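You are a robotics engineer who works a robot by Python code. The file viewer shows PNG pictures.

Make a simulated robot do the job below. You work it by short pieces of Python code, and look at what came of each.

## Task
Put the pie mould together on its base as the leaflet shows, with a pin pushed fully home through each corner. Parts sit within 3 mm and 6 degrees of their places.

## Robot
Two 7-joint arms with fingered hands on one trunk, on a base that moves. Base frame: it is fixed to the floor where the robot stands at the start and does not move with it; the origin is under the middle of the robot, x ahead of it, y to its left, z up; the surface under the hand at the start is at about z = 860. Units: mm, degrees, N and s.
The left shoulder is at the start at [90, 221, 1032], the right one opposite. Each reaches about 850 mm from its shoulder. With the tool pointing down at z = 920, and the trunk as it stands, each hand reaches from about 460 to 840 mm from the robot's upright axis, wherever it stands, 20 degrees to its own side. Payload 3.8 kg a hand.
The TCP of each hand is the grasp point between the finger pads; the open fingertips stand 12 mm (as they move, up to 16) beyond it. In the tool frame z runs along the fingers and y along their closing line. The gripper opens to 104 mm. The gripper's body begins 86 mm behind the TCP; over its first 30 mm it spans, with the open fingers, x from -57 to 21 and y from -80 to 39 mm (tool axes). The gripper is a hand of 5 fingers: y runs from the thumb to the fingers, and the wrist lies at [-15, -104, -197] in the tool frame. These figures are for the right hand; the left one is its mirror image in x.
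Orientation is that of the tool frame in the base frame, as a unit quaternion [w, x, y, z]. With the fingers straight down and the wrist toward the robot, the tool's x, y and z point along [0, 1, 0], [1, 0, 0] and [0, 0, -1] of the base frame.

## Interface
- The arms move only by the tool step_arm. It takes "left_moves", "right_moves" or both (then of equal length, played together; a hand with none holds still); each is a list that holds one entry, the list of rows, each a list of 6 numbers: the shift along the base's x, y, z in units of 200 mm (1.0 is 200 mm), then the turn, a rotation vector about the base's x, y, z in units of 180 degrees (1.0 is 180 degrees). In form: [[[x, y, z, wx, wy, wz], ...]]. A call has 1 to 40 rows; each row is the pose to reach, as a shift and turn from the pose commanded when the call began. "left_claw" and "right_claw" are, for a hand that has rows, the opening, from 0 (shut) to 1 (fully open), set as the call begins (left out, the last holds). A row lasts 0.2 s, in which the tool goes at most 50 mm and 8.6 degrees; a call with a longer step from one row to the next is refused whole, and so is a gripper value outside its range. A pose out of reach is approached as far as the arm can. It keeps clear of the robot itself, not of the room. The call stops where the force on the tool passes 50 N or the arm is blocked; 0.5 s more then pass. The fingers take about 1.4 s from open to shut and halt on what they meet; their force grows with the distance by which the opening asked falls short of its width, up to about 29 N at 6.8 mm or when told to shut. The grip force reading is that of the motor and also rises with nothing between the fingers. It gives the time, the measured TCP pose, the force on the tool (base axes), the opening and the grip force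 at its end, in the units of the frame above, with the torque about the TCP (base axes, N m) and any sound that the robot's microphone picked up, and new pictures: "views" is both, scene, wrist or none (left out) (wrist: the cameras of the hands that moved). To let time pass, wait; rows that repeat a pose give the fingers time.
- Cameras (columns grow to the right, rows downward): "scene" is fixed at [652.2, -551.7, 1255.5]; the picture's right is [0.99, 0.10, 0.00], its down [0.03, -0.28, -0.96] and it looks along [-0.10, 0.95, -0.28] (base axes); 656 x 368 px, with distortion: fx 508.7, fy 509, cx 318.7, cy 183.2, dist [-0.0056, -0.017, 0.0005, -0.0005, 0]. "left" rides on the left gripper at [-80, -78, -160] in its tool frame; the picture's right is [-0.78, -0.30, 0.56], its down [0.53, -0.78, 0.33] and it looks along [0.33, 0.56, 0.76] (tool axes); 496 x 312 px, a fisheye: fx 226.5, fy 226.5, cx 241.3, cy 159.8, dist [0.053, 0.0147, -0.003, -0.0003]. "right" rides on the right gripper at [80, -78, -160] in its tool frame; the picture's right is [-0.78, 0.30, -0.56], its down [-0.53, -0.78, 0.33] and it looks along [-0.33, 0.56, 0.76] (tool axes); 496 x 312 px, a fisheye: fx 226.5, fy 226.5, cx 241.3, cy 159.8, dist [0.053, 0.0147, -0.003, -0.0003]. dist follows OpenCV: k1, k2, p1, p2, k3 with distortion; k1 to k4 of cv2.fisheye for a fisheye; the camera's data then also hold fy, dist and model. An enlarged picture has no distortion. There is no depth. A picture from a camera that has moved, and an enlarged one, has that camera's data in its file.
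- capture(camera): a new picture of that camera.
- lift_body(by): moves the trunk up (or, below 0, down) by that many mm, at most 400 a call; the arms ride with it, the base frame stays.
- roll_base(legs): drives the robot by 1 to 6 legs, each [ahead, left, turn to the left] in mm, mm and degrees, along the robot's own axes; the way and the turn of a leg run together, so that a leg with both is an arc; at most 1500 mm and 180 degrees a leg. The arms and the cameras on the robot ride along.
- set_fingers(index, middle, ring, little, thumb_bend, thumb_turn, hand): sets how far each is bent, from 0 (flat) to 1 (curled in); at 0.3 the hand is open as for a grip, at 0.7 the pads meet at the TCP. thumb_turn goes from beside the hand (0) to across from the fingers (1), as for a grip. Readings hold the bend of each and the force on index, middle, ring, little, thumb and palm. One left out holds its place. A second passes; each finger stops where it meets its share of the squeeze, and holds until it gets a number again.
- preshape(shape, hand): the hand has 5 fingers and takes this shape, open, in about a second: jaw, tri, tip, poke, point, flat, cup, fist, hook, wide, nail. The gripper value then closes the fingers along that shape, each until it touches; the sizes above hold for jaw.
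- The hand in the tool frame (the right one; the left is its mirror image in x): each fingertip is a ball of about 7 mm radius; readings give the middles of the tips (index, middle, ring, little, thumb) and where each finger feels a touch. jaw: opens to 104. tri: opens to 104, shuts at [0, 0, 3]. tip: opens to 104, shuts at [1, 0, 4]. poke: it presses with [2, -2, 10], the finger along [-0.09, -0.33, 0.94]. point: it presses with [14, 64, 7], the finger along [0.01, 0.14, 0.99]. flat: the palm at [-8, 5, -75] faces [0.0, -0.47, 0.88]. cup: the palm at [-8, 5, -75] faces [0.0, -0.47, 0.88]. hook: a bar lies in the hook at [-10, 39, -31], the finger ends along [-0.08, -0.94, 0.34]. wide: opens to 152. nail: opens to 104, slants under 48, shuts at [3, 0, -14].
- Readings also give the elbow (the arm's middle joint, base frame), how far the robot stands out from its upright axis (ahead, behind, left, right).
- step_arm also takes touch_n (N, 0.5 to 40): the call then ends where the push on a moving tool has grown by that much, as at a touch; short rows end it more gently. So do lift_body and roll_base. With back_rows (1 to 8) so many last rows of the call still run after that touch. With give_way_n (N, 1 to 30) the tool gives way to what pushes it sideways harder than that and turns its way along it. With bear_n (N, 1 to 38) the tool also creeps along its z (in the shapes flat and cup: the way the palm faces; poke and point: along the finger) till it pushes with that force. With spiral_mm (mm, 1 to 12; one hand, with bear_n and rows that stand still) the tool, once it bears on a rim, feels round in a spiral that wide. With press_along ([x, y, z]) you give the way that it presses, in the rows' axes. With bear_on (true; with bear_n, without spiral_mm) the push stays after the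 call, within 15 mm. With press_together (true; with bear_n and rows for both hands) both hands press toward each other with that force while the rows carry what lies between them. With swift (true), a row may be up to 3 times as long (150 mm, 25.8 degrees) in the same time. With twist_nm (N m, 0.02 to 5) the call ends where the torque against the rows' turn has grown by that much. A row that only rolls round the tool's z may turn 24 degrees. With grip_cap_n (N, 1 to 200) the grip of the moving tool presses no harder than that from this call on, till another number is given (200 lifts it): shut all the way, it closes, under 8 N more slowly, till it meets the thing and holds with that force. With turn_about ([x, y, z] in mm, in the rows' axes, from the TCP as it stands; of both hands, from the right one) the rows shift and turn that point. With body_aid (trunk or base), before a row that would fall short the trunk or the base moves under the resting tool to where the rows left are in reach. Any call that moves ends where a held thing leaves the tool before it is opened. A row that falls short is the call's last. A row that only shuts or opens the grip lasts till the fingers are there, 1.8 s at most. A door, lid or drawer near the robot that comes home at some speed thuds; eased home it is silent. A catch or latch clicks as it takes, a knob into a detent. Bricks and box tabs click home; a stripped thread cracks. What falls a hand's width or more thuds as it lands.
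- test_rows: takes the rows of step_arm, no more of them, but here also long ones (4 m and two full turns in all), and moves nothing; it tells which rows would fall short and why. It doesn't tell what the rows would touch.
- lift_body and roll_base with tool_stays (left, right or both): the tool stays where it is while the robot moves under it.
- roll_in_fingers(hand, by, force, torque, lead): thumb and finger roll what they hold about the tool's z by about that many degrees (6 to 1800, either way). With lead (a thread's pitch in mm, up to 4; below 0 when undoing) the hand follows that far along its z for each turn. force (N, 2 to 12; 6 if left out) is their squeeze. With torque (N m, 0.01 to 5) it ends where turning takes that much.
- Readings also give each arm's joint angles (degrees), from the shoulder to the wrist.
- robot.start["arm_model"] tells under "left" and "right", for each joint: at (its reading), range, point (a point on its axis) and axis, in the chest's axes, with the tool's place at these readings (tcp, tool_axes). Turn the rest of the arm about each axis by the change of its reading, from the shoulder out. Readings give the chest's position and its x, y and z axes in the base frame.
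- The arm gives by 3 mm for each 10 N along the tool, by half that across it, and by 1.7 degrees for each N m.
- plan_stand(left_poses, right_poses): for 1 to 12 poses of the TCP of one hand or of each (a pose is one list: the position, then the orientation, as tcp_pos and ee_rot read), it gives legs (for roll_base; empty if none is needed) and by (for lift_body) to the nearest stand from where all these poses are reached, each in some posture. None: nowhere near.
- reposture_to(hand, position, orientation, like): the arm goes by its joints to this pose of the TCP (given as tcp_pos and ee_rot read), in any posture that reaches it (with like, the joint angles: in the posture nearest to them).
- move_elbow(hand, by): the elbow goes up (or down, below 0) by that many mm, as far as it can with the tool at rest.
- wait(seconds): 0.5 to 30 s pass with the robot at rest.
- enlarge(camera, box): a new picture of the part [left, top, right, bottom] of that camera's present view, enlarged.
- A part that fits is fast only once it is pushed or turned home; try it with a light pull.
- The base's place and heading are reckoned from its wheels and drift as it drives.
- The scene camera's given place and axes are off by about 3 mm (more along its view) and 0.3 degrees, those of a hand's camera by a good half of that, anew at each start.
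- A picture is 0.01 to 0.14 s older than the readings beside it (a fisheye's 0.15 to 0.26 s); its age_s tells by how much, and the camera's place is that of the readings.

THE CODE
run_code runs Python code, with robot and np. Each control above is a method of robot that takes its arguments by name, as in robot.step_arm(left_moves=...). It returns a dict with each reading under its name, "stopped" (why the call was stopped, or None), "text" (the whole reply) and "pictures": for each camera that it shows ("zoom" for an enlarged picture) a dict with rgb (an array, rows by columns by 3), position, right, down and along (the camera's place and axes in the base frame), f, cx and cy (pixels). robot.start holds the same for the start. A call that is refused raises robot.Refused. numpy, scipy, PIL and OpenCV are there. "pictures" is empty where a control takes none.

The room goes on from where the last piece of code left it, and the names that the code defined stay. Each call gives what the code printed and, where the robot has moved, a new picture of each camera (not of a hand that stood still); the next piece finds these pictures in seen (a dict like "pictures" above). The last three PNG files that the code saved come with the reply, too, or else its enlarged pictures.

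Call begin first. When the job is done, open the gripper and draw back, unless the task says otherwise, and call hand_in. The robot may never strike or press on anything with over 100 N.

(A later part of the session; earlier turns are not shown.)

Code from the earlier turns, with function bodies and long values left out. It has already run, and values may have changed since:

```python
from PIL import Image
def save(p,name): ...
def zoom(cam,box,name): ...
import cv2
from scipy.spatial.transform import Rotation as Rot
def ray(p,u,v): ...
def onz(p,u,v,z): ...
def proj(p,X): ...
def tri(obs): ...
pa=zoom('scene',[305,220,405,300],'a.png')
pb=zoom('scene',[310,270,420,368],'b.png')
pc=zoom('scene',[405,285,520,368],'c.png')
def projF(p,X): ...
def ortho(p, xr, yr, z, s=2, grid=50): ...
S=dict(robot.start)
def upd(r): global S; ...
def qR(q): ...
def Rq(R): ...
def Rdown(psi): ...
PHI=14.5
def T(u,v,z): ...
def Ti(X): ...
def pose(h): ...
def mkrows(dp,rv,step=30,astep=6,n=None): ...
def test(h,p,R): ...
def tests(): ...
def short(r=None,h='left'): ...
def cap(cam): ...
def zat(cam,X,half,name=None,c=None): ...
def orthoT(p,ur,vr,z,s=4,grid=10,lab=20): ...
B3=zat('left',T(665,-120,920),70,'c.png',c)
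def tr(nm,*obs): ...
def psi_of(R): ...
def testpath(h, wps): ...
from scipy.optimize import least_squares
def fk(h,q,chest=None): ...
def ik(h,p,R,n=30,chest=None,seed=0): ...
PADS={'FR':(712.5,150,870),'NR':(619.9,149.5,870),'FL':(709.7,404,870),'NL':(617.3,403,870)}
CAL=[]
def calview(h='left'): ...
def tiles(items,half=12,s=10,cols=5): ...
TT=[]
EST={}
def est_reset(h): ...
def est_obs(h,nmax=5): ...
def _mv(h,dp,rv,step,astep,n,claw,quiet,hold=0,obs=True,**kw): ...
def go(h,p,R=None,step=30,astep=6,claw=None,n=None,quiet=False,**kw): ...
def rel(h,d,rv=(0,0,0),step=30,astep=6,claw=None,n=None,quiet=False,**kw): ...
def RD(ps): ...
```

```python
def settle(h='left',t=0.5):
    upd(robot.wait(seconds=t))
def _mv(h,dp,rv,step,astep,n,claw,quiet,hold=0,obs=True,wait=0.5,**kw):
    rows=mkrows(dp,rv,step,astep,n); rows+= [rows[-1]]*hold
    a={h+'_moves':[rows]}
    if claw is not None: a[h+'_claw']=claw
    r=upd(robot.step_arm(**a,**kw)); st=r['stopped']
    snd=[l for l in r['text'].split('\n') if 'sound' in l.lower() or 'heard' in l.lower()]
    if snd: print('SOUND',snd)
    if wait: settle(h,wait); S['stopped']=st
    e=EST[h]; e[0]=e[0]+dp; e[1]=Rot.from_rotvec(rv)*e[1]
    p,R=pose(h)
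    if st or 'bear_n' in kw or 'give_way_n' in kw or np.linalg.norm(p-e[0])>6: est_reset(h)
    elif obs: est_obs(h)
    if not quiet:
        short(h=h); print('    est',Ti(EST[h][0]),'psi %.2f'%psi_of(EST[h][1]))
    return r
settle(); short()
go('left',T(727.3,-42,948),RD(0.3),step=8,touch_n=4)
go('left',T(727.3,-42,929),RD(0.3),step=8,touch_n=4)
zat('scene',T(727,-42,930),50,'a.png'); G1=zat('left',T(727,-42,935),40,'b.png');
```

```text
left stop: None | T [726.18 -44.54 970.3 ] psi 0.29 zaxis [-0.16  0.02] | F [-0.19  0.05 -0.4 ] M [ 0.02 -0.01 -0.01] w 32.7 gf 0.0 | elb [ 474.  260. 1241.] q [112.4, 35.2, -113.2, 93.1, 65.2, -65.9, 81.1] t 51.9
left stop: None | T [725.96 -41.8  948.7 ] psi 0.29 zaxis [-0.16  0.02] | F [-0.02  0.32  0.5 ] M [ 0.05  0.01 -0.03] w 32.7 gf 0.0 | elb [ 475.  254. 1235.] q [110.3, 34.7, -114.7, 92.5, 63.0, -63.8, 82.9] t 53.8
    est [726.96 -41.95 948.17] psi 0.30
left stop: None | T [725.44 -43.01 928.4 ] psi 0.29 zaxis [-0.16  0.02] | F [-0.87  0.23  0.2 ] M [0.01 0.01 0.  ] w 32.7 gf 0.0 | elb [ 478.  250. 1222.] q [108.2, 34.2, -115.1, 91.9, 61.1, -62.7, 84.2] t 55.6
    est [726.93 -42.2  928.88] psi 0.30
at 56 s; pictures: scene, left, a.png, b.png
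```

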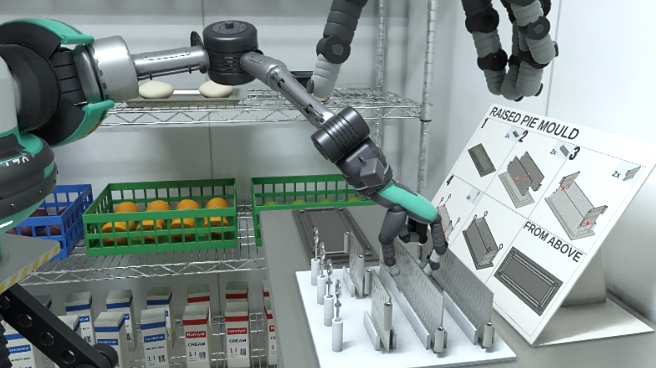

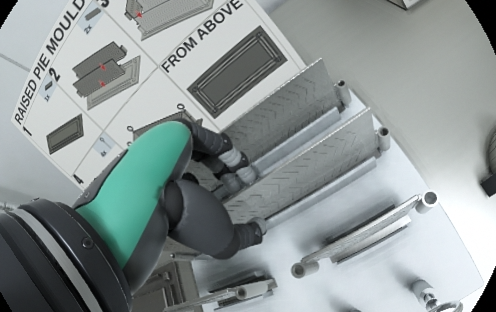

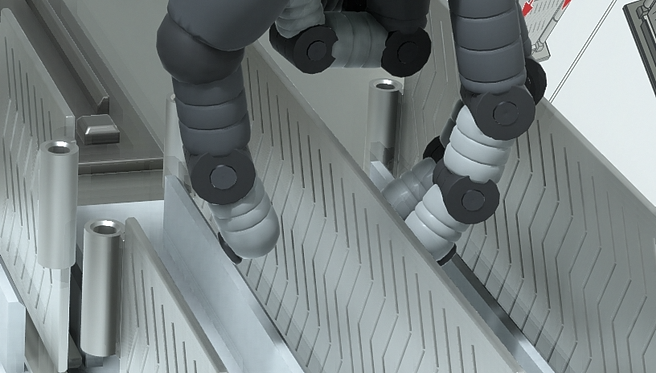

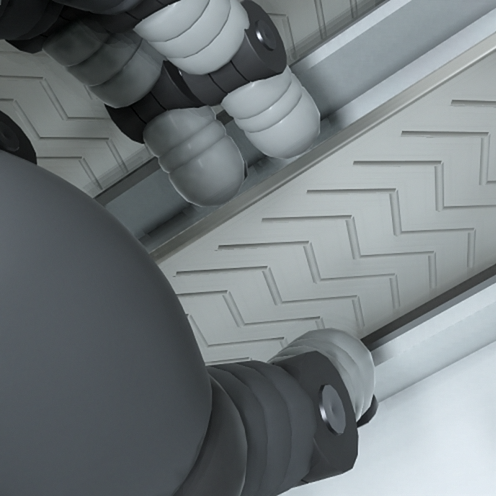

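```python
def grip(h,c,**kw):
    r=rel(h,(0,0,0),claw=c,n=1,obs=False,**kw); print('    tips',S[h+'_fingertips'],'ff',S[h+'_finger forces']); return r
c=cap('left'); G2=zat('left',T(727,-160,915),55,None,c)
sc=cap('scene'); G3=zat('scene',T(727,-162,905),50,None,sc)
grip('left',0.12)
grip('left',0.0)
c=cap('left'); G4=zat('left',T(727,-160,915),55,None,c); G5=zat('scene',T(727,-162,905),50,None,sc)
Image.fromarray(np.hstack([G2['rgb'],G4['rgb']])).save('a.png');Image.fromarray(np.hstack([G3['rgb'],G5['rgb']])).save('b.png')
zat('scene',T(727,-42,930),50,'c.png');
```

```text
left stop: None | T [725.44 -43.01 928.5 ] psi 0.29 zaxis [-0.16  0.02] | F [-0.88 -0.6   0.1 ] M [-0.01  0.    0.01] w 11.0 gf 0.2 | elb [ 479.  252. 1225.] q [108.2, 34.2, -115.1, 91.9, 61.1, -62.7, 84.2] t 57.7
    est [726.93 -42.2  928.88] psi 0.30
    tips [[-8.4, 13.4, 3.8], [8.7, 13.1, 4.0], [25.8, -7.4, -54.8], [35.7, -8.9, -61.8], [-0.7, -14.0, 2.9]] ff [0.0, 0.0, 0.1, 0.0, 0.0, 0.0]
left stop: None | T [728.01 -43.46 927.9 ] psi 0.45 zaxis [-0.16  0.02] | F [ 0.91 -0.86 -0.1 ] M [-0.02  0.01 -0.03] w 0.0 gf 29.3 | elb [ 480.  253. 1226.] q [108.2, 34.2, -115.2, 91.9, 60.9, -62.7, 84.3] t 59.1
    est [726.93 -42.2  928.88] psi 0.30
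    tips [[-8.1, 4.9, 5.3], [8.5, 6.2, 2.6], [24.9, -6.6, -62.5], [36.0, -7.9, -67.1], [0.2, -6.0, 1.8]] ff [14.5, 12.2, 0.0, 0.0, 26.2, 0.0]
at 59 s; pictures: scene, left, a.png, b.png, c.png
```

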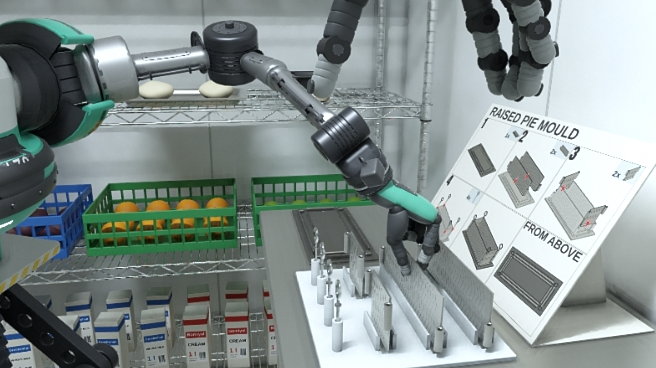

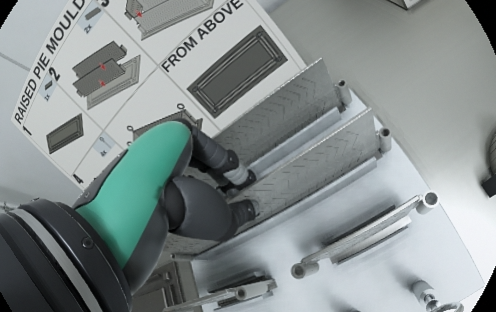

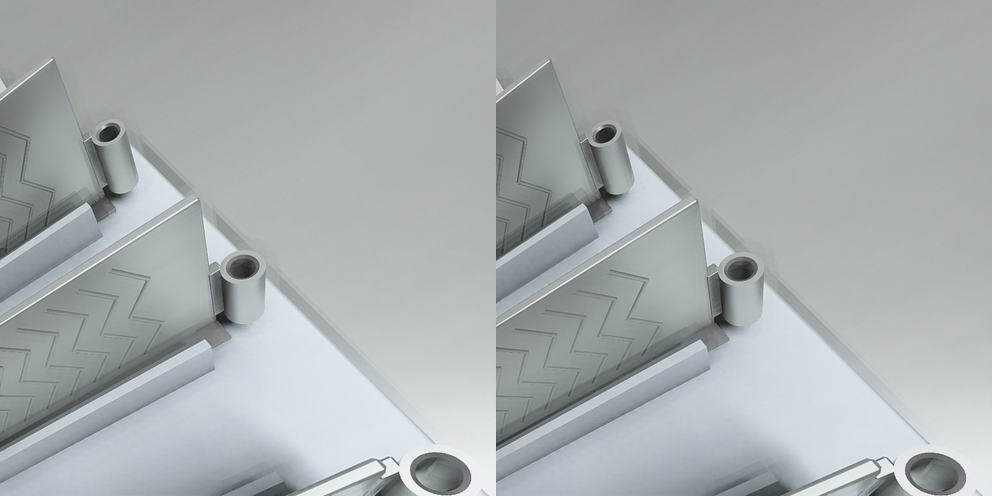

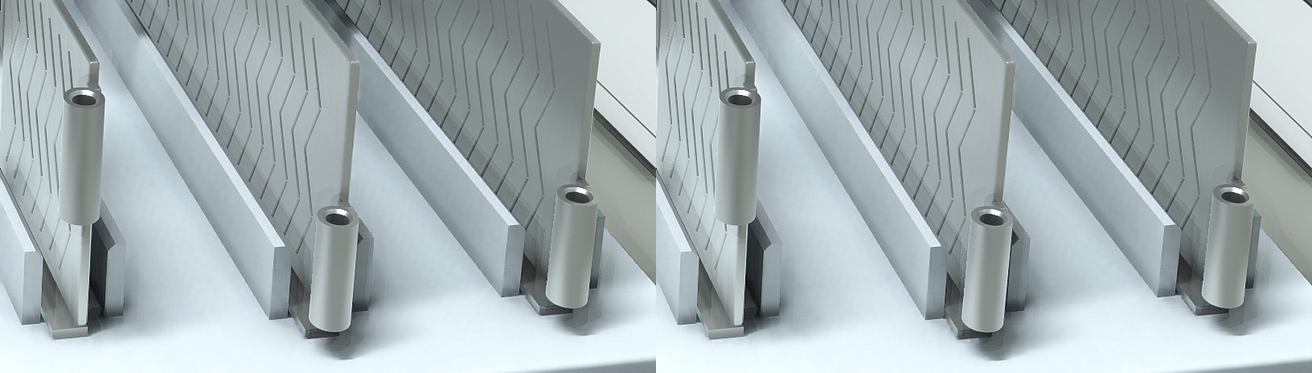

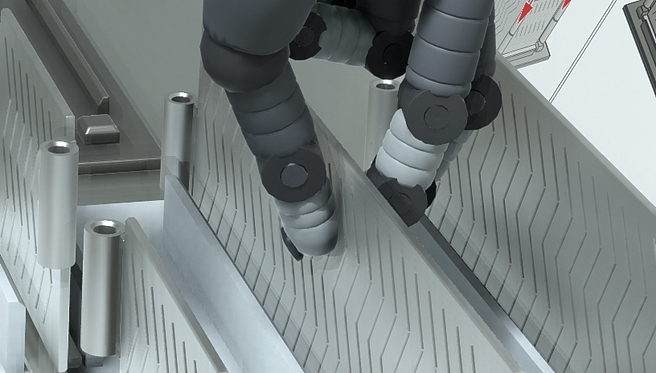

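```python
rel('left',(0,0,8),step=3)
c=cap('left'); G6=zat('left',T(727,-160,923),55,None,c); G7=zat('scene',T(727,-162,905),50,None,sc)
Image.fromarray(np.hstack([G4['rgb'],G6['rgb']])).save('a.png');Image.fromarray(np.hstack([G5['rgb'],G7['rgb']])).save('b.png')
print(S['left_fingertips'],S['left_finger forces'])
```

```text
left stop: None | T [726.8  -42.94 938.  ] psi 0.29 zaxis [-0.16  0.02] | F [ 0.8   0.31 -2.7 ] M [-0.   -0.05  0.05] w 0.0 gf 29.2 | elb [ 477.  251. 1227.] q [108.8, 34.5, -114.6, 92.1, 61.7, -63.4, 83.5] t 60.8
    est [726.9  -42.35 937.1 ] psi 0.30
[[-8.1, 4.9, 5.3], [8.5, 6.2, 2.6], [24.9, -3.5, -66.0], [37.1, -4.5, -71.0], [0.2, -6.0, 1.8]] [14.3, 12.6, 0.0, 0.1, 26.2, 0.0]
at 61 s; pictures: scene, left, a.png, b.png
```

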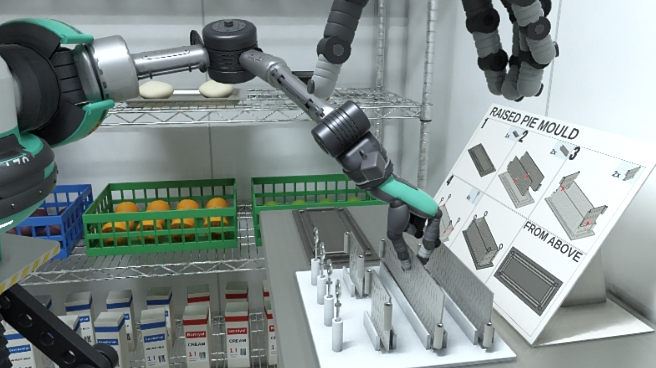

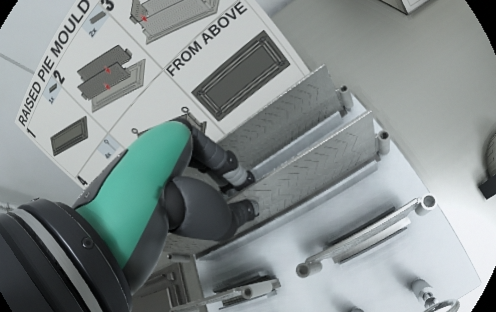

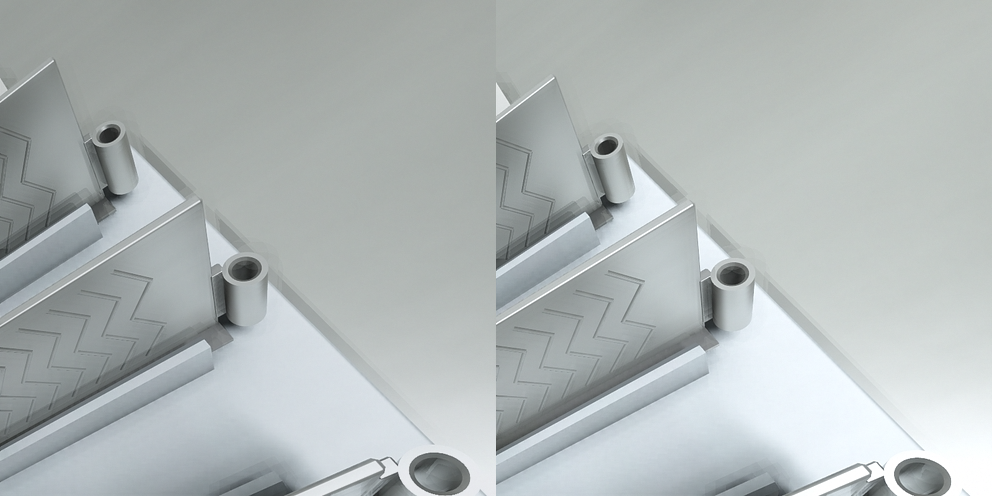

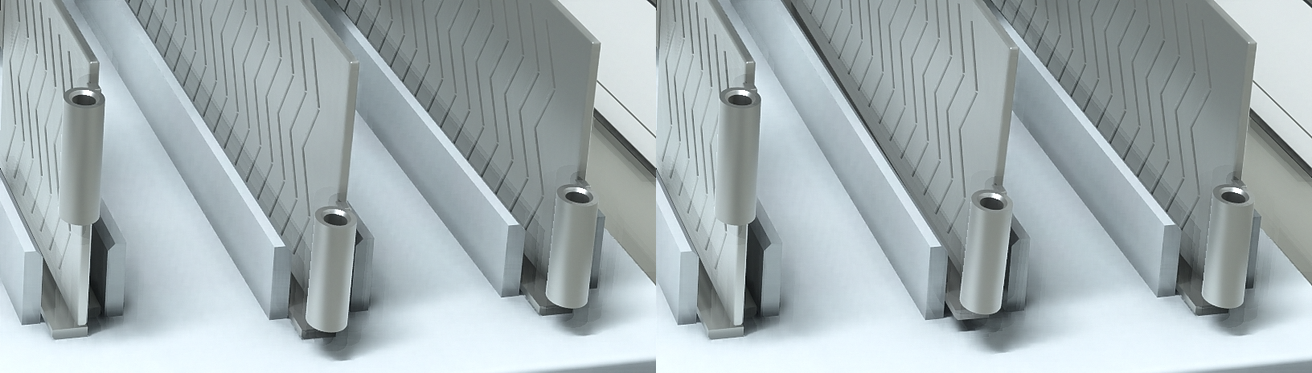

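```python
rel('left',(0,0,25),step=5)
rel('left',(0,0,80),step=12)
print(S['left_fingertips'],S['left_finger forces'])
c=cap('left'); H1=zat('left',T(727,-160,1028),55,'a.png',c); H2=zat('scene',T(727,-162,1018),55,'b.png',sc);H3=zat('scene',T(727,78,1018),55,'c.png',sc)
```

```text
left stop: None | T [725.64 -41.82 961.2 ] psi 0.29 zaxis [-0.16  0.02] | F [ 0.34 -0.29 -1.9 ] M [-0.   -0.01 -0.02] w 0.0 gf 29.4 | elb [ 477.  257. 1235.] q [110.7, 35.4, -112.9, 92.8, 63.8, -65.5, 81.4] t 62.6
    est [726.65 -42.24 961.92] psi 0.30
left stop: None | T [ 726.78  -41.8  1042.3 ] psi 0.29 zaxis [-0.16  0.02] | F [-1.03 -1.18 -2.  ] M [-0.02 -0.    0.02] w 0.0 gf 28.9 | elb [ 466.  262. 1268.] q [117.9, 35.6, -109.5, 91.8, 71.8, -71.0, 75.1] t 64.9
    est [ 726.68  -42.16 1042.  ] psi 0.30
[[-10.4, 5.5, 4.5], [7.8, 5.6, 4.4], [24.9, -3.5, -66.0], [37.1, -4.5, -71.0], [0.4, -5.5, 1.9]] [14.9, 13.9, 0.0, 0.0, 28.3, 0.1]
at 65 s; pictures: scene, left, a.png, b.png, c.png
```

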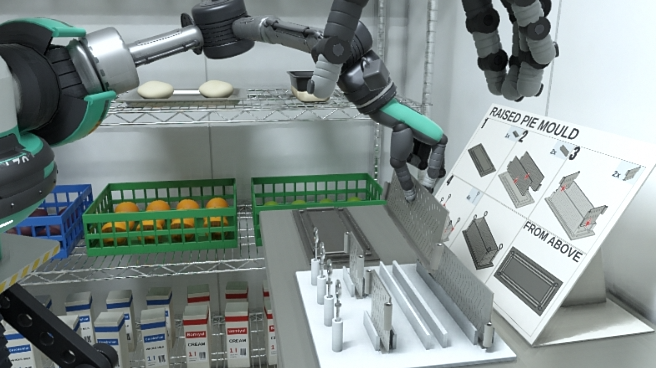

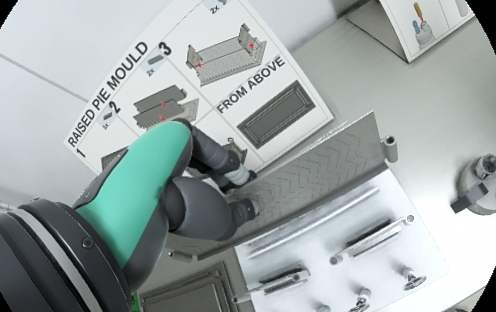

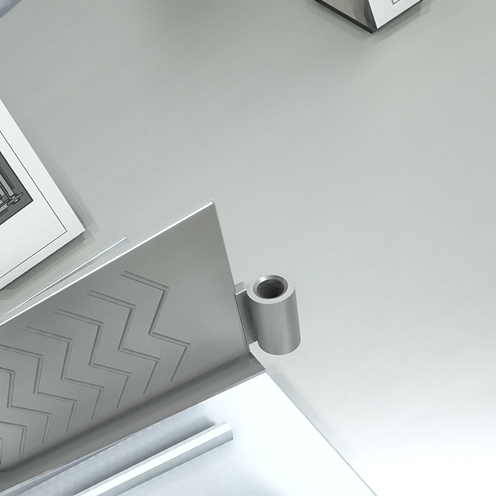

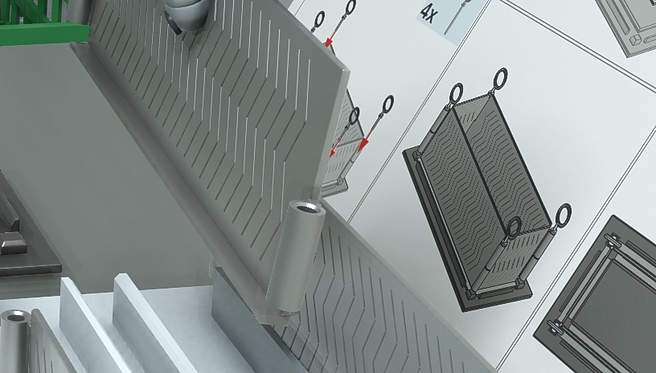

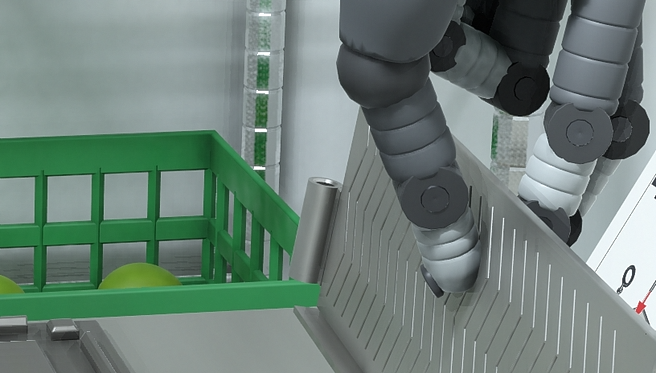

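```python
KP={'E1knR':(656.4,-18.76,941.46),'E2knL':(656.86,-67.2,941.28),'ntL':(725.95,77.31,945.46),'nkL':(721.22,85.08,904.66),'fkL':(787.06,85.72,904.21),
    'nkR':(723.19,-169.08,906.77),'fkR':(788.99,-168.88,905.64),'ntR':(727.55,-162.16,946.2),'ftR':(792.18,-160.83,947.02)}
obs=[(pa,353,171,'E1knR'),(pa,392,237,'E2knL'),(pa,477,34,'ntL'),(pa,458,128,'nkL'),(pa,629,118,'fkL'),(pb,613,223,'nkR'),(pb,626,99,'ntR'),(pc,227,194,'nkR'),(pc,446,174,'fkR'),(pc,243,55,'ntR'),(pc,463,35,'ftR')]
def adj(p,x):
    q=dict(p); R=Rot.from_rotvec(np.radians(x[3:6]))
    q['position']=np.array(p['position'])+x[:3]
    for k in('right','down','along'): q[k]=R.apply(p[k])
    return q
def resmm(p,X,u,v):
    d=(np.array(X)-p['position'])@p['along']; return (proj(p,X)[0]-[u,v])*d/p['f']
def f(x): return np.r_[np.concatenate([resmm(adj(p,x),T(*KP[k]),u,v) for p,u,v,k in obs])/0.7,x[:3]/4,x[3:]/0.35]
s=least_squares(f,np.zeros(6)); SC=s.x; print(SC,(f(SC)[:-6]*0.7).reshape(-1,2))
def sadj(p): return adj(p,SC)
# wall frame axes = table axes (n=u, a=v, h=z); origin bottom centre; tubes on -n
LW={'tR':(0,-120,80),'tL':(0,120,80),'kR':(-4.4,-127.2,39.5),'kL':(-4.4,127.2,39.5)}
def fitpose(model,obs,x0,prior=None):
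    def W(x,k): return T(*(Rot.from_rotvec(np.radians(x[3:6])).apply(model[k])+x[:3]))
    def f(x):
        r=np.concatenate([resmm(p,W(x,k),u,v) for p,u,v,k in obs])
        return r if prior is None else np.r_[r,(x-np.array(x0))/np.array(prior)]
    s=least_squares(f,np.array(x0,float)); print('pose',s.x,'res',f(s.x)[:2*len(obs)].reshape(-1,2).round(1).tolist()); return s.x
x=fitpose(LW,[(H1,213,203,'tR'),(H1,271,288,'kR'),(sadj(H2),346,69,'tR'),(sadj(H2),307,208,'kR'),(sadj(H3),362,106,'tL'),(sadj(H3),323,182,'kL')],[727,-42,979,0,0,0])
```

```text
[-3.67  3.21  4.34 -0.04  0.21 -0.16] [[-0.15 -0.99]
 [-0.16 -0.33]
 [ 0.98 -0.18]
 [-0.2   0.8 ]
 [-0.19  0.37]
 [ 0.22 -0.23]
 [ 0.07  1.23]
 [-0.07  0.1 ]
 [ 0.79  0.78]
 [-0.42 -0.39]
 [-0.97 -1.33]]
pose [715.87 -44.81 978.36  -0.84   9.92  -2.19] res [[-0.9, 0.2], [0.9, 0.5], [0.1, -0.1], [0.4, 0.5], [1.4, -7.3], [-1.2, 6.8]]
at 65 s; pictures: none, as the robot has not moved
```

```python
x=fitpose(LW,[(H1,213,203,'tR'),(H1,271,288,'kR'),(sadj(H2),346,69,'tR'),(sadj(H2),307,208,'kR'),(sadj(H3),323,182,'kL')],[727,-42,979,0,0,0])
# foot geometry from the rack pictures
Image.fromarray(orthoT(B3,(635,740),(-185,-55),868,s=8,grid=5,lab=10)).save('a.png')
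```

```text
pose [717.29 -43.3  981.81   0.68   8.94  -2.26] res [[-0.1, -0.1], [0.2, 0.5], [-0.0, -0.3], [0.4, 0.2], [0.0, -0.0]]
at 65 s; pictures: a.png
```

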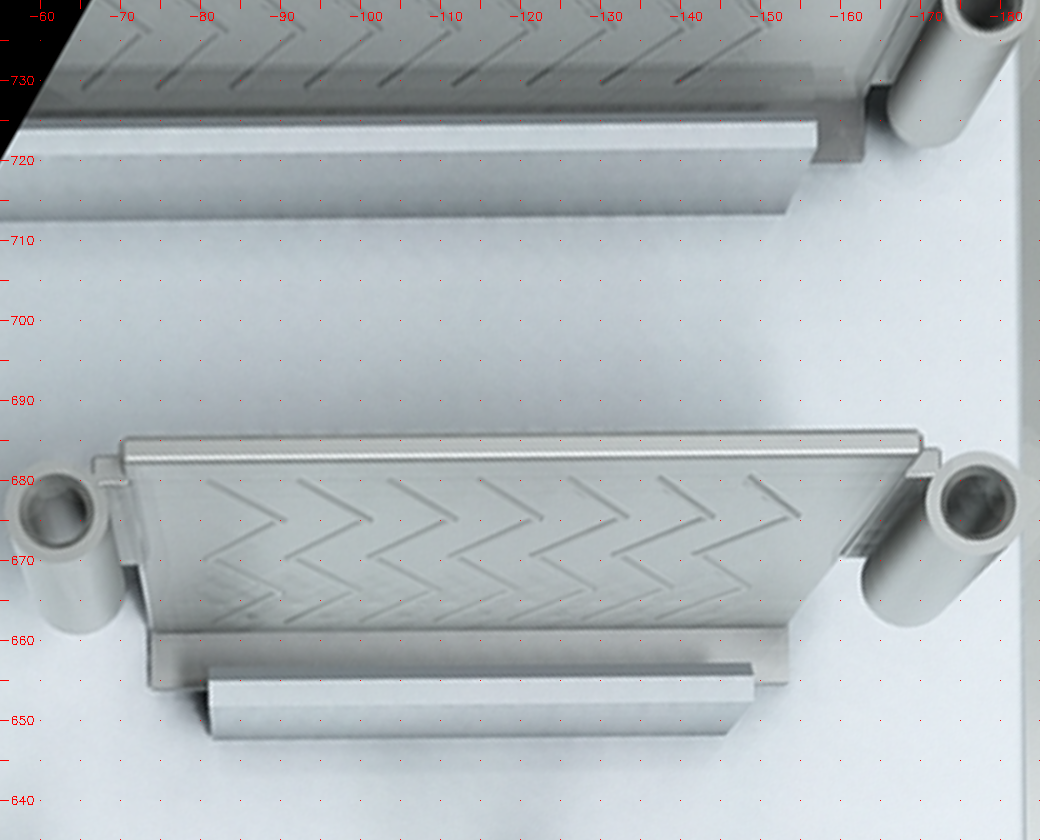

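```python
RT=Rot.from_euler('z',PHI,degrees=True)
def hold_from(x,h='left'):
    p,R,_=EST[h]; Rw=RT*Rot.from_rotvec(np.radians(x[3:6])); return R.inv().apply(T(*x[:3])-p),R.inv()*Rw
def tool_for(HD,uvz,yaw):
    Rw=RT*Rot.from_euler('z',yaw,degrees=True); R=Rw*HD[1].inv(); return T(*uvz)-R.apply(HD[0]),R
def obj_now(HD,h='left'):
    p,R,_=EST[h]; Rw=RT.inv()*R*HD[1]; return np.r_[Ti(p+R.apply(HD[0])),np.degrees(Rw.as_rotvec())]
HD=hold_from(x); print(HD[0],np.degrees(HD[1].as_rotvec()))
go('left',*tool_for(HD,(720,-42,985),0),step=10,astep=2.5)
go('left',*tool_for(HD,(650,215,985),0),step=18)
def testobj(h,HD,wps):
    p0,R0,_=EST[h]; y0=np.degrees((RT.inv()*R0*HD[1]).as_euler('zyx')[0]); rows=[]
    for u,v,z,yaw in wps:
        p,R=tool_for(HD,(u,v,z),yaw); rows.append([*map(float,(p-p0)/200),0,0,float((yaw-y0)/180)])
    return robot.test_rows(**{h+'_moves':[rows]})['text'].split('\n')[0]
for u in (623,645):
    print(u,testobj('left',HD,[(u,215,970,-a) for a in range(0,181,20)]+[(u,277,930,-179.5),(u,277,865,-179.5)]))
```

```text
[-1.1  -9.29 60.2 ] [-119.59 -125.06   -8.72]
left stop: None | T [ 719.34  -38.64 1045.3 ] psi 2.39 zaxis [ 8.88 -0.62] | F [-0.05  0.22 -2.  ] M [-0.01  0.   -0.02] w 0.0 gf 29.0 | elb [ 457.  278. 1268.] q [119.3, 38.4, -111.4, 101.5, 60.2, -71.9, 87.1] t 67.5
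    est [ 719.75  -39.69 1045.77] psi 2.58
left stop: None | T [ 648.58  218.16 1045.3 ] psi 2.46 zaxis [ 8.78 -0.69] | F [ 0.61  0.77 -2.3 ] M [0.01 0.02 0.  ] w 0.0 gf 29.1 | elb [ 282.  459. 1172.] q [126.3, 94.3, -111.1, 128.9, 57.5, -69.8, 56.5] t 71.4
    est [ 649.6   217.27 1045.77] psi 2.60
623 every row is in reach
645 left hand would fall short: row 10, 11 (row 10: joint 3, 6 at its end (1 is at the shoulder); short by 1.0 mm and 16.0 degrees; another posture of the arm reaches the last pose; with body_aid the robot looks for a place from which the rows are in reach)
at 71 s; pictures: scene, left
```

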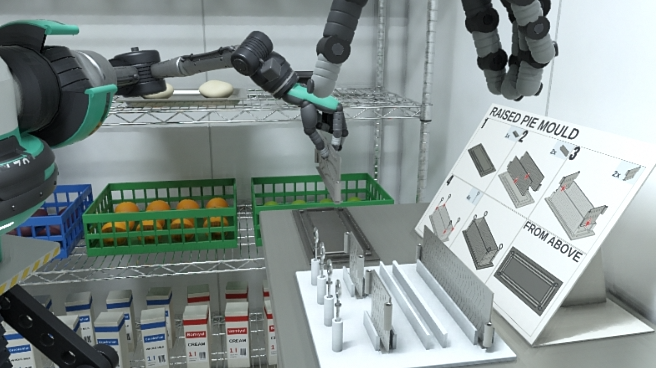

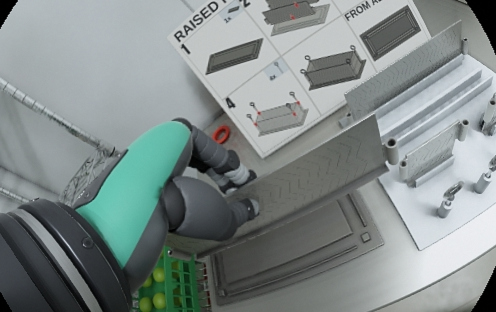

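```python
print(testobj('left',HD,[(615,220,965,-a) for a in range(0,181,20)]+[(615,277,900,-179.5),(647,277,880,-179.5),(647,277,865,-179.5)]))
for a in (-45,-90,-135):
    go('left',*tool_for(HD,(630 if a>-100 else 615,220,968),a),step=10,astep=4)
    if S['stopped']: break
```

```text
every row is in reach
left stop: None | T [ 631.14  220.6  1029.2 ] psi -42.26 zaxis [ 6.11 -6.52] | F [ 0.72 -0.39 -2.1 ] M [-0.01  0.   -0.02] w 0.0 gf 29.7 | elb [ 250.  463. 1157.] q [126.2, 101.6, -111.7, 117.2, 98.9, -54.6, -13.5] t 74.7
    est [ 631.3   221.36 1028.95] psi -42.35
left stop: None | T [ 631.99  221.1  1029.  ] psi -87.14 zaxis [-0.34 -8.92] | F [ 0.17 -0.15 -2.3 ] M [ 0.    0.01 -0.02] w 0.0 gf 29.2 | elb [ 324.  441. 1196.] q [121.9, 84.1, -114.2, 90.6, 136.1, -75.3, -71.8] t 78.0
    est [ 632.04  220.34 1028.91] psi -87.32
left stop: None | T [ 614.98  219.62 1027.3 ] psi -132.28 zaxis [-6.69 -6.12] | F [ 0.22  0.46 -2.5 ] M [-0.04 -0.02 -0.01] w 0.0 gf 29.3 | elb [ 401.  386. 1217.] q [112.5, 65.3, -110.6, 71.8, 141.1, -104.8, -107.8] t 81.4
    est [ 616.24  218.85 1028.57] psi -132.35
at 81 s; pictures: scene, left
```

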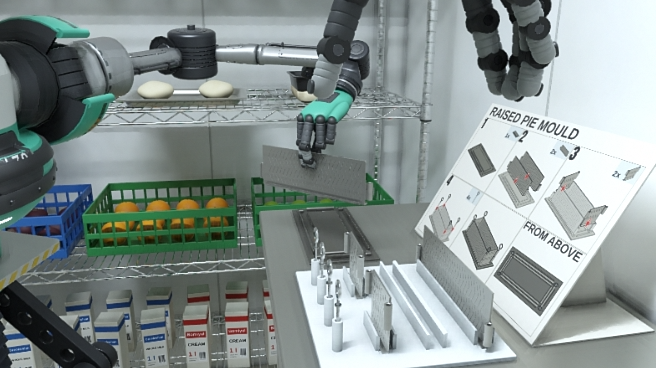

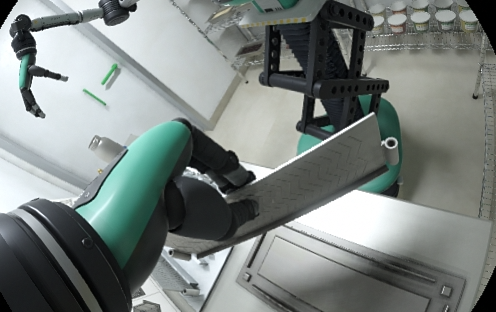

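```python
go('left',*tool_for(HD,(615,220,965),-179.5),step=10,astep=4)
go('left',*tool_for(HD,(615,277,905),-179.5),step=10)
go('left',*tool_for(HD,(647,277,890),-179.5),step=8)
def objpt(HD,m,h='left'):
    p,R,_=EST[h]; return p+R.apply(HD[0]+HD[1].apply(m))
c=cap('left'); H1=zat('left',objpt(HD,(0,-120,45)),55,'a.png',c); H2=zat('scene',objpt(HD,(0,120,40)),55,'b.png',sc)
for k in LW: print(k,proj(H1,objpt(HD,LW[k])),proj(sadj(H2),objpt(HD,LW[k])))
```

```text
left stop: None | T [ 615.01  217.34 1025.8 ] psi -176.72 zaxis [-8.89  0.39] | F [-0.68  0.18 -2.  ] M [-0.   -0.01  0.  ] w 0.0 gf 28.7 | elb [ 443.  304. 1282.] q [128.1, 42.2, -144.6, 66.4, 144.3, -115.3, -153.1] t 84.8
    est [ 615.13  217.83 1025.87] psi -176.84
left stop: None | T [615.05 274.24 964.8 ] psi -176.72 zaxis [-8.73  0.38] | F [ 0.14 -0.66 -2.1 ] M [-0.   -0.01  0.02] w 0.0 gf 28.8 | elb [ 437.  333. 1235.] q [119.5, 50.4, -137.7, 64.4, 132.8, -114.5, -157.9] t 87.6
    est [615.14 274.81 965.67] psi -176.84
left stop: None | T [646.69 275.56 950.6 ] psi -176.72 zaxis [-8.65  0.45] | F [-0.12 -0.07 -1.8 ] M [ 0.02 -0.01 -0.02] w 0.0 gf 29.5 | elb [ 464.  289. 1221.] q [115.7, 40.4, -145.7, 49.5, 139.9, -115.0, -167.4] t 89.6
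    est [647.07 275.07 950.83] psi -176.84
tR [[177.4  187.09]] [[ 213.18 -127.62]]
tL [[-451.93  545.09]] [[336.73  76.51]]
kR [[234.29 271.03]] [[222.68 -28.39]]
kL [[-381.23  579.  ]] [[355.36 212.77]]
at 90 s; pictures: scene, left, a.png, b.png
```

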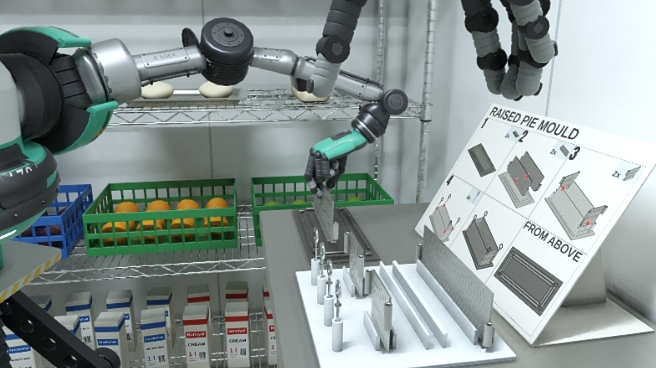

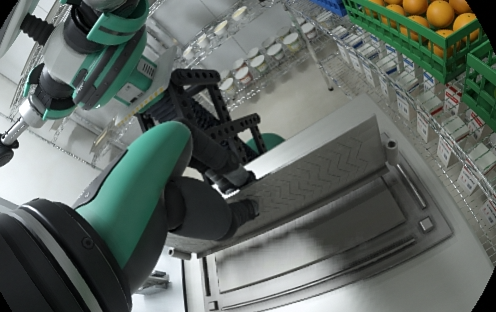

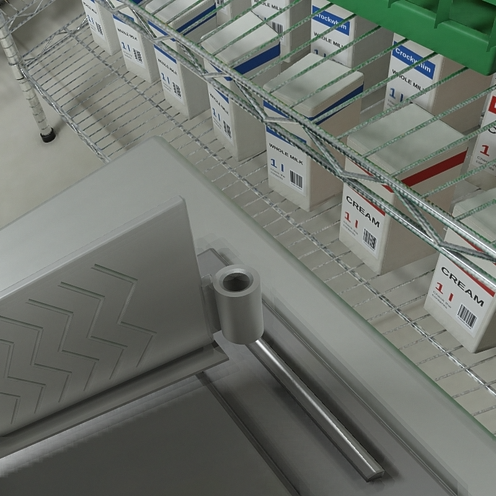

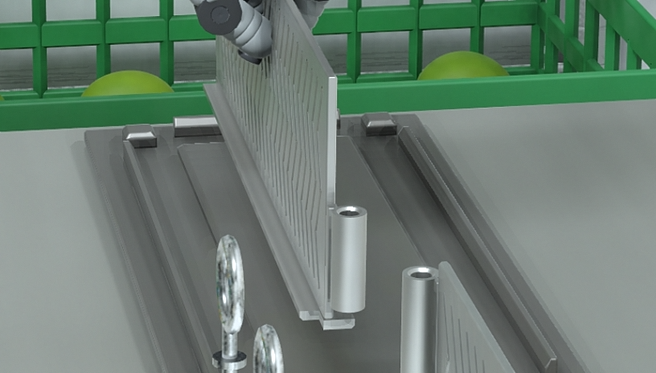

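```python
x0=obj_now(HD); print(x0)
x=fitpose(LW,[(H1,182,197,'tR'),(H1,237,281,'kR'),(sadj(H2),333,77,'tL'),(sadj(H2),349,211,'kL')],x0)
def show(x): print('pos',x[:3],'yaw,pitch(v),roll(u)',Rot.from_rotvec(np.radians(x[3:])).as_euler('zyx',degrees=True))
show(x)
```

```text
[ 646.94  277.13  889.94    0.06    0.02 -179.47]
pose [ 646.97  276.03  890.35   -1.06   -0.19 -180.62] res [[-0.1, 0.1], [0.1, -0.1], [-0.1, -0.4], [0.1, 0.4]]
pos [646.97 276.03 890.35] yaw,pitch(v),roll(u) [179.38   0.68  -0.12]
at 90 s; pictures: none, as the robot has not moved
```

```python
HD=hold_from(x)
go('left',*tool_for(HD,(647,277,874),-179.6),step=5)
for i in range(10):
    rel('left',(0,0,-1),n=1,quiet=True,obs=False)
    F=Ti(S['left_force']); print(i,obj_now(HD)[:3],F,Ti(S['left_moment']),S['stopped'])
    if F[2]>0.3: break
H2=zat('scene',objpt(HD,(0,120,40)),55,'b.png',sc)
```

```text
left stop: None | T [646.85 276.55 935.4 ] psi -176.25 zaxis [-8.34  0.22] | F [-0.22 -0.05 -1.4 ] M [-0.01 -0.04  0.04] w 0.0 gf 28.7 | elb [ 468.  301. 1208.] q [111.3, 42.7, -138.3, 49.3, 134.9, -114.4, -165.5] t 91.6
    est [646.49 276.04 934.66] psi -175.89
0 [647.04 277.08 873.18] [ 0.68 -0.18 -2.  ] [ 0.01  0.02 -0.01] None
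1 [647.04 277.08 872.18] [ 0.92 -0.03 -2.5 ] [0.01 0.06 0.02] None
2 [647.04 277.08 871.18] [-0.7   0.08 -1.7 ] [ 0.05 -0.01  0.01] None
3 [647.04 277.08 870.18] [ 0.97  0.16 -1.9 ] [ 0.    0.01 -0.01] None
4 [647.04 277.08 869.18] [-0.49 -0.7  -2.1 ] [-0.01 -0.05 -0.04] None
5 [647.04 277.08 868.18] [-0.12 -0.07 -0.2 ] [ 0.02 -0.01  0.03] None
6 [647.04 277.08 867.18] [0.27 0.24 3.7 ] [ 0.03 -0.01 -0.03] None
at 99 s; pictures: scene, left, b.png
```

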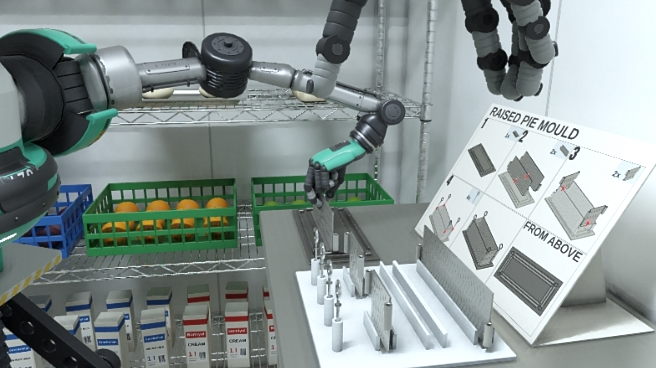

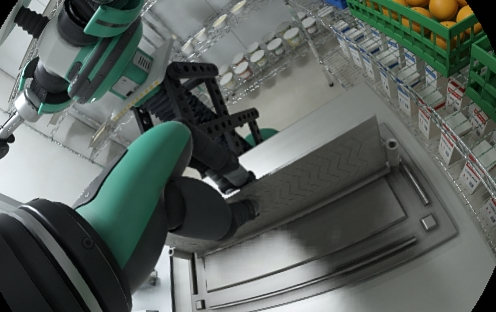

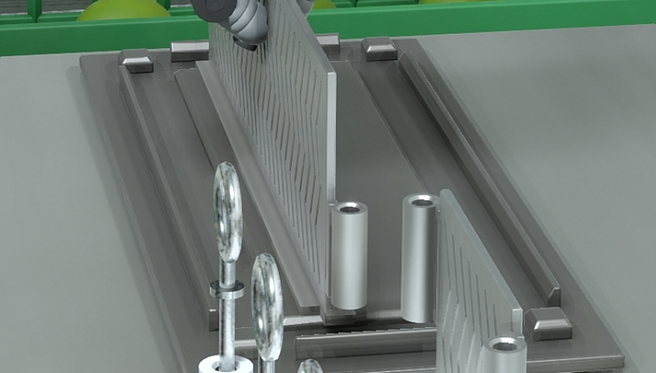

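```python
rel('left',(0,0,0.7),n=1,obs=False)
grip('left',0.08)
grip('left',0.3)
H2=zat('scene',T(647,157,908),55,'b.png',sc)
```

```text
left stop: None | T [646.6  275.58 929.4 ] psi -175.74 zaxis [-8.26  0.26] | F [-0.17 -0.27  2.1 ] M [-0.01 -0.01  0.01] w 0.0 gf 29.2 | elb [ 464.  305. 1200.] q [110.1, 44.7, -132.9, 50.3, 131.4, -115.5, -163.3] t 99.4
    est [646.49 276.04 928.36] psi -175.89
left stop: None | T [647.2  275.53 929.3 ] psi -175.83 zaxis [-8.33  0.35] | F [ 0.24 -0.27  0.1 ] M [-0.    0.02  0.  ] w 9.2 gf 0.1 | elb [ 463.  303. 1200.] q [110.0, 44.6, -132.8, 50.0, 131.4, -115.6, -163.4] t 101.9
    est [646.49 276.04 928.36] psi -175.89
    tips [[-9.3, 12.1, 4.4], [8.4, 10.6, 3.9], [24.8, -7.0, -56.4], [36.5, -7.9, -62.3], [-0.3, -11.9, 3.3]] ff [0.0, 0.1, 0.0, 0.1, 0.0, 0.0]
left stop: None | T [647.2  275.53 929.3 ] psi -175.83 zaxis [-8.33  0.35] | F [-0.32 -0.43  0.5 ] M [ 0.01  0.01 -0.01] w 31.0 gf 0.1 | elb [ 463.  303. 1200.] q [110.0, 44.6, -132.8, 50.0, 131.4, -115.6, -163.4] t 103.3
    est [646.49 276.04 928.36] psi -175.89
    tips [[-8.4, 22.0, 4.2], [9.2, 22.5, 3.8], [24.8, -7.0, -56.4], [36.5, -7.9, -62.3], [-0.2, -23.0, 2.4]] ff [0.0, 0.0, 0.0, 0.1, 0.1, 0.1]
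at 103 s; pictures: scene, left, b.png
```

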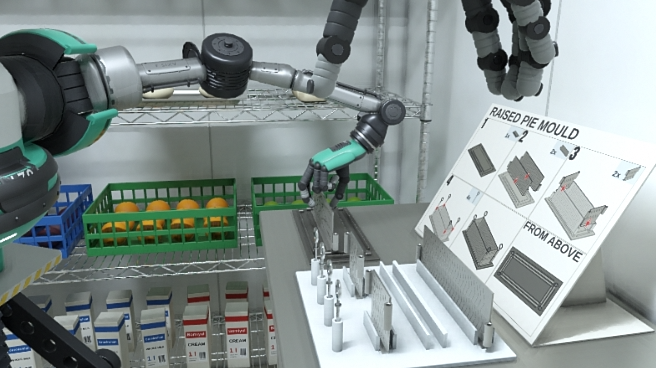

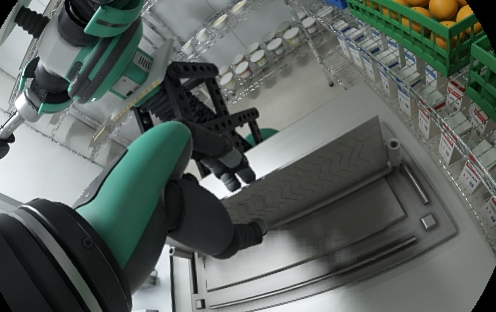

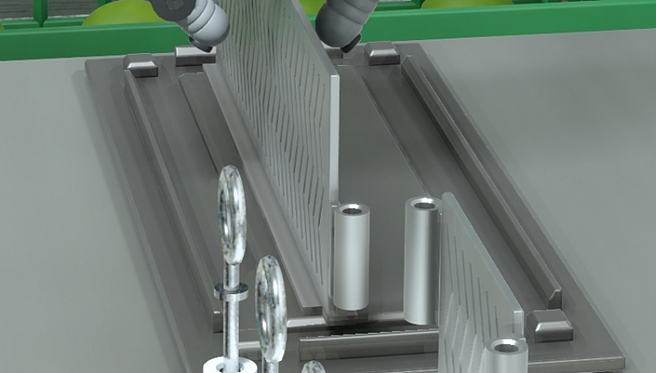

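```python
p0,R0,_=EST['left']
rows=mkrows(T(647,276,975)-p0,(RD(-176)*R0.inv()).as_rotvec(),6,2)
t=robot.test_rows(left_moves=[rows])['text']; print(t)
if t.startswith('every'):
    go('left',T(647,276,975),RD(-176),step=6,astep=2)
    go('left',T(635,260,1010),RD(-170),step=15)
    go('left',T(640,220,1020),RD(-90),step=15)
    go('left',T(660,230,1020),RD(0),step=15)
```

```text
every row is in reach
left fingertips at the last pose, as now bent (base frame): [[534.0, 429.0, 971.0], [538.0, 413.0, 971.0], [572.0, 407.0, 1031.0], [576.0, 397.0, 1037.0], [580.0, 436.0, 972.0]]
left stop: None | T [645.33 275.5  973.5 ] psi -176.02 zaxis [ 0.07 -0.09] | F [0. 0. 0.] M [ 0.02 -0.01 -0.01] w 31.0 gf 0.0 | elb [ 433.  344. 1222.] q [119.5, 54.0, -127.5, 64.5, 124.9, -113.2, -155.7] t 105.9
    est [646.67 275.9  974.7 ] psi -176.00
left stop: None | T [ 633.47  259.97 1008.8 ] psi -170.00 zaxis [ 0.08 -0.08] | F [ 0.07 -0.12  0.6 ] M [-0.   -0.04  0.02] w 31.0 gf 0.1 | elb [ 423.  356. 1236.] q [127.4, 55.6, -130.1, 69.4, 130.5, -114.3, -146.0] t 107.5
    est [ 634.69  259.99 1009.76] psi -170.00
left stop: None | T [ 641.58  219.45 1020.7 ] psi -89.91 zaxis [-0.2   0.26] | F [0.51 0.38 0.2 ] M [-0.02  0.03  0.02] w 31.0 gf 0.1 | elb [ 347.  431. 1190.] q [133.3, 79.5, -120.9, 90.7, 130.1, -79.5, -67.5] t 111.2
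    est [ 640.32  219.89 1020.14] psi -89.98
left stop: None | T [ 659.26  230.68 1020.2 ] psi -0.12 zaxis [ 0.3 -0.2] | F [-0.65  0.27  0.4 ] M [-0.   -0.04  0.01] w 31.0 gf 0.1 | elb [ 307.  455. 1160.] q [129.9, 90.6, -111.4, 120.2, 69.1, -72.8, 46.3] t 115.1
    est [ 659.85  230.14 1020.04] psi -0.02
at 115 s; pictures: scene, left
```

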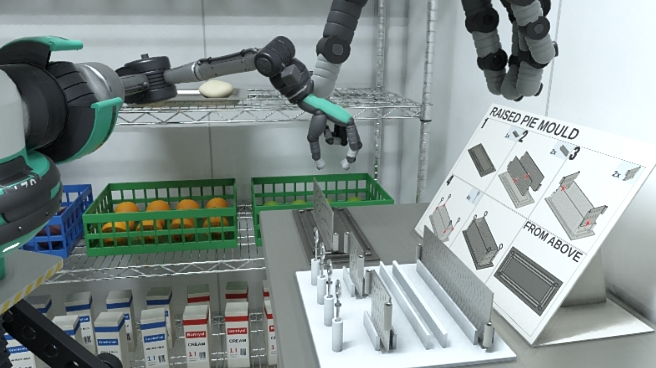

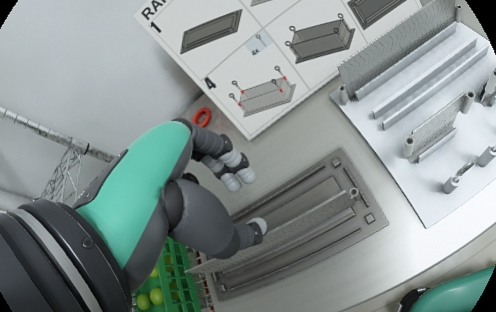

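```python
def rayF(p,u,v):
    if p.get('model')=='fisheye':
        a=(u-p['cx'])/p['f'];b=(v-p['cy'])/p['fy'];td=np.hypot(a,b);th=td;k=p['dist']
        for i in range(20): th=td/(1+k[0]*th**2+k[1]*th**4+k[2]*th**6+k[3]*th**8)
        d=np.array(p['along'])*np.cos(th)+np.sin(th)*(np.array(p['right'])*a+np.array(p['down'])*b)/td
        return np.array(p['position'],float),d
    return ray(p,u,v)
c=seen['left']; s_=seen['scene']
for (u,v) in [(10,122),(100,152)]:
    o1,d1=rayF(c,u,v); o2,d2=rayF(s_,426,112)
    t=np.linalg.solve(np.c_[d1[:2],-d2[:2]],(o2-o1)[:2]); print(Ti(o1+d1*t[0]),Ti(o2+d2*t[1]))
o2,d2=rayF(s_,150,112); 
for vv in (540,570,600):
    O=Ti(o2);D=Ti(d2); print(O+D*(vv-O[1])/D[1])
```

```text
[ 983.17  607.31 1223.34] [ 983.17  607.31 1050.36]
[ 966.86  563.89 1006.47] [ 966.86  563.89 1057.19]
[ 281.28  540.   1076.25]
[ 276.14  570.   1071.91]
[ 271.    600.   1067.56]
at 115 s; pictures: none, as the robot has not moved
```

```python
p,R=tool_for(HD,(647,277,868.4),0.0); print(Ti(p),psi_of(R))
go('left',p+[0,0,48],R,step=12,astep=3)
c=cap('left'); H1=zat('left',T(647,157,910),55,'a.png',c); H2=zat('scene',T(647,157,908),55,'b.png',sc)
def wpt(x,m): return T(*(Rot.from_rotvec(np.radians(x[3:6])).apply(m)+x[:3]))
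x0=np.array([647,277,868.4,0,0,180.4])
for k in LW: print(k,proj(H1,wpt(x0,LW[k])),proj(sadj(H2),wpt(x0,LW[k])))
```

```text
[647.6  278.08 928.87] 3.7967149198113432
left stop: None | T [646.02 276.15 977.3 ] psi 4.08 zaxis [ 7.74 -0.55] | F [0.44 0.09 0.5 ] M [-0.01  0.01 -0.02] w 31.0 gf 0.1 | elb [ 240.  466. 1122.] q [124.8, 104.9, -113.6, 127.4, 55.1, -63.1, 48.3] t 117.4
    est [647.29 277.7  976.96] psi 3.85
tR [[-508.57  506.67]] [[ 216.45 -143.81]]
tL [[189.84 172.55]] [[338.81  74.75]]
kR [[-443.34  517.3 ]] [[225.93 -45.15]]
kL [[221.52 218.88]] [[357.35 210.91]]
at 117 s; pictures: scene, left, a.png, b.png
```

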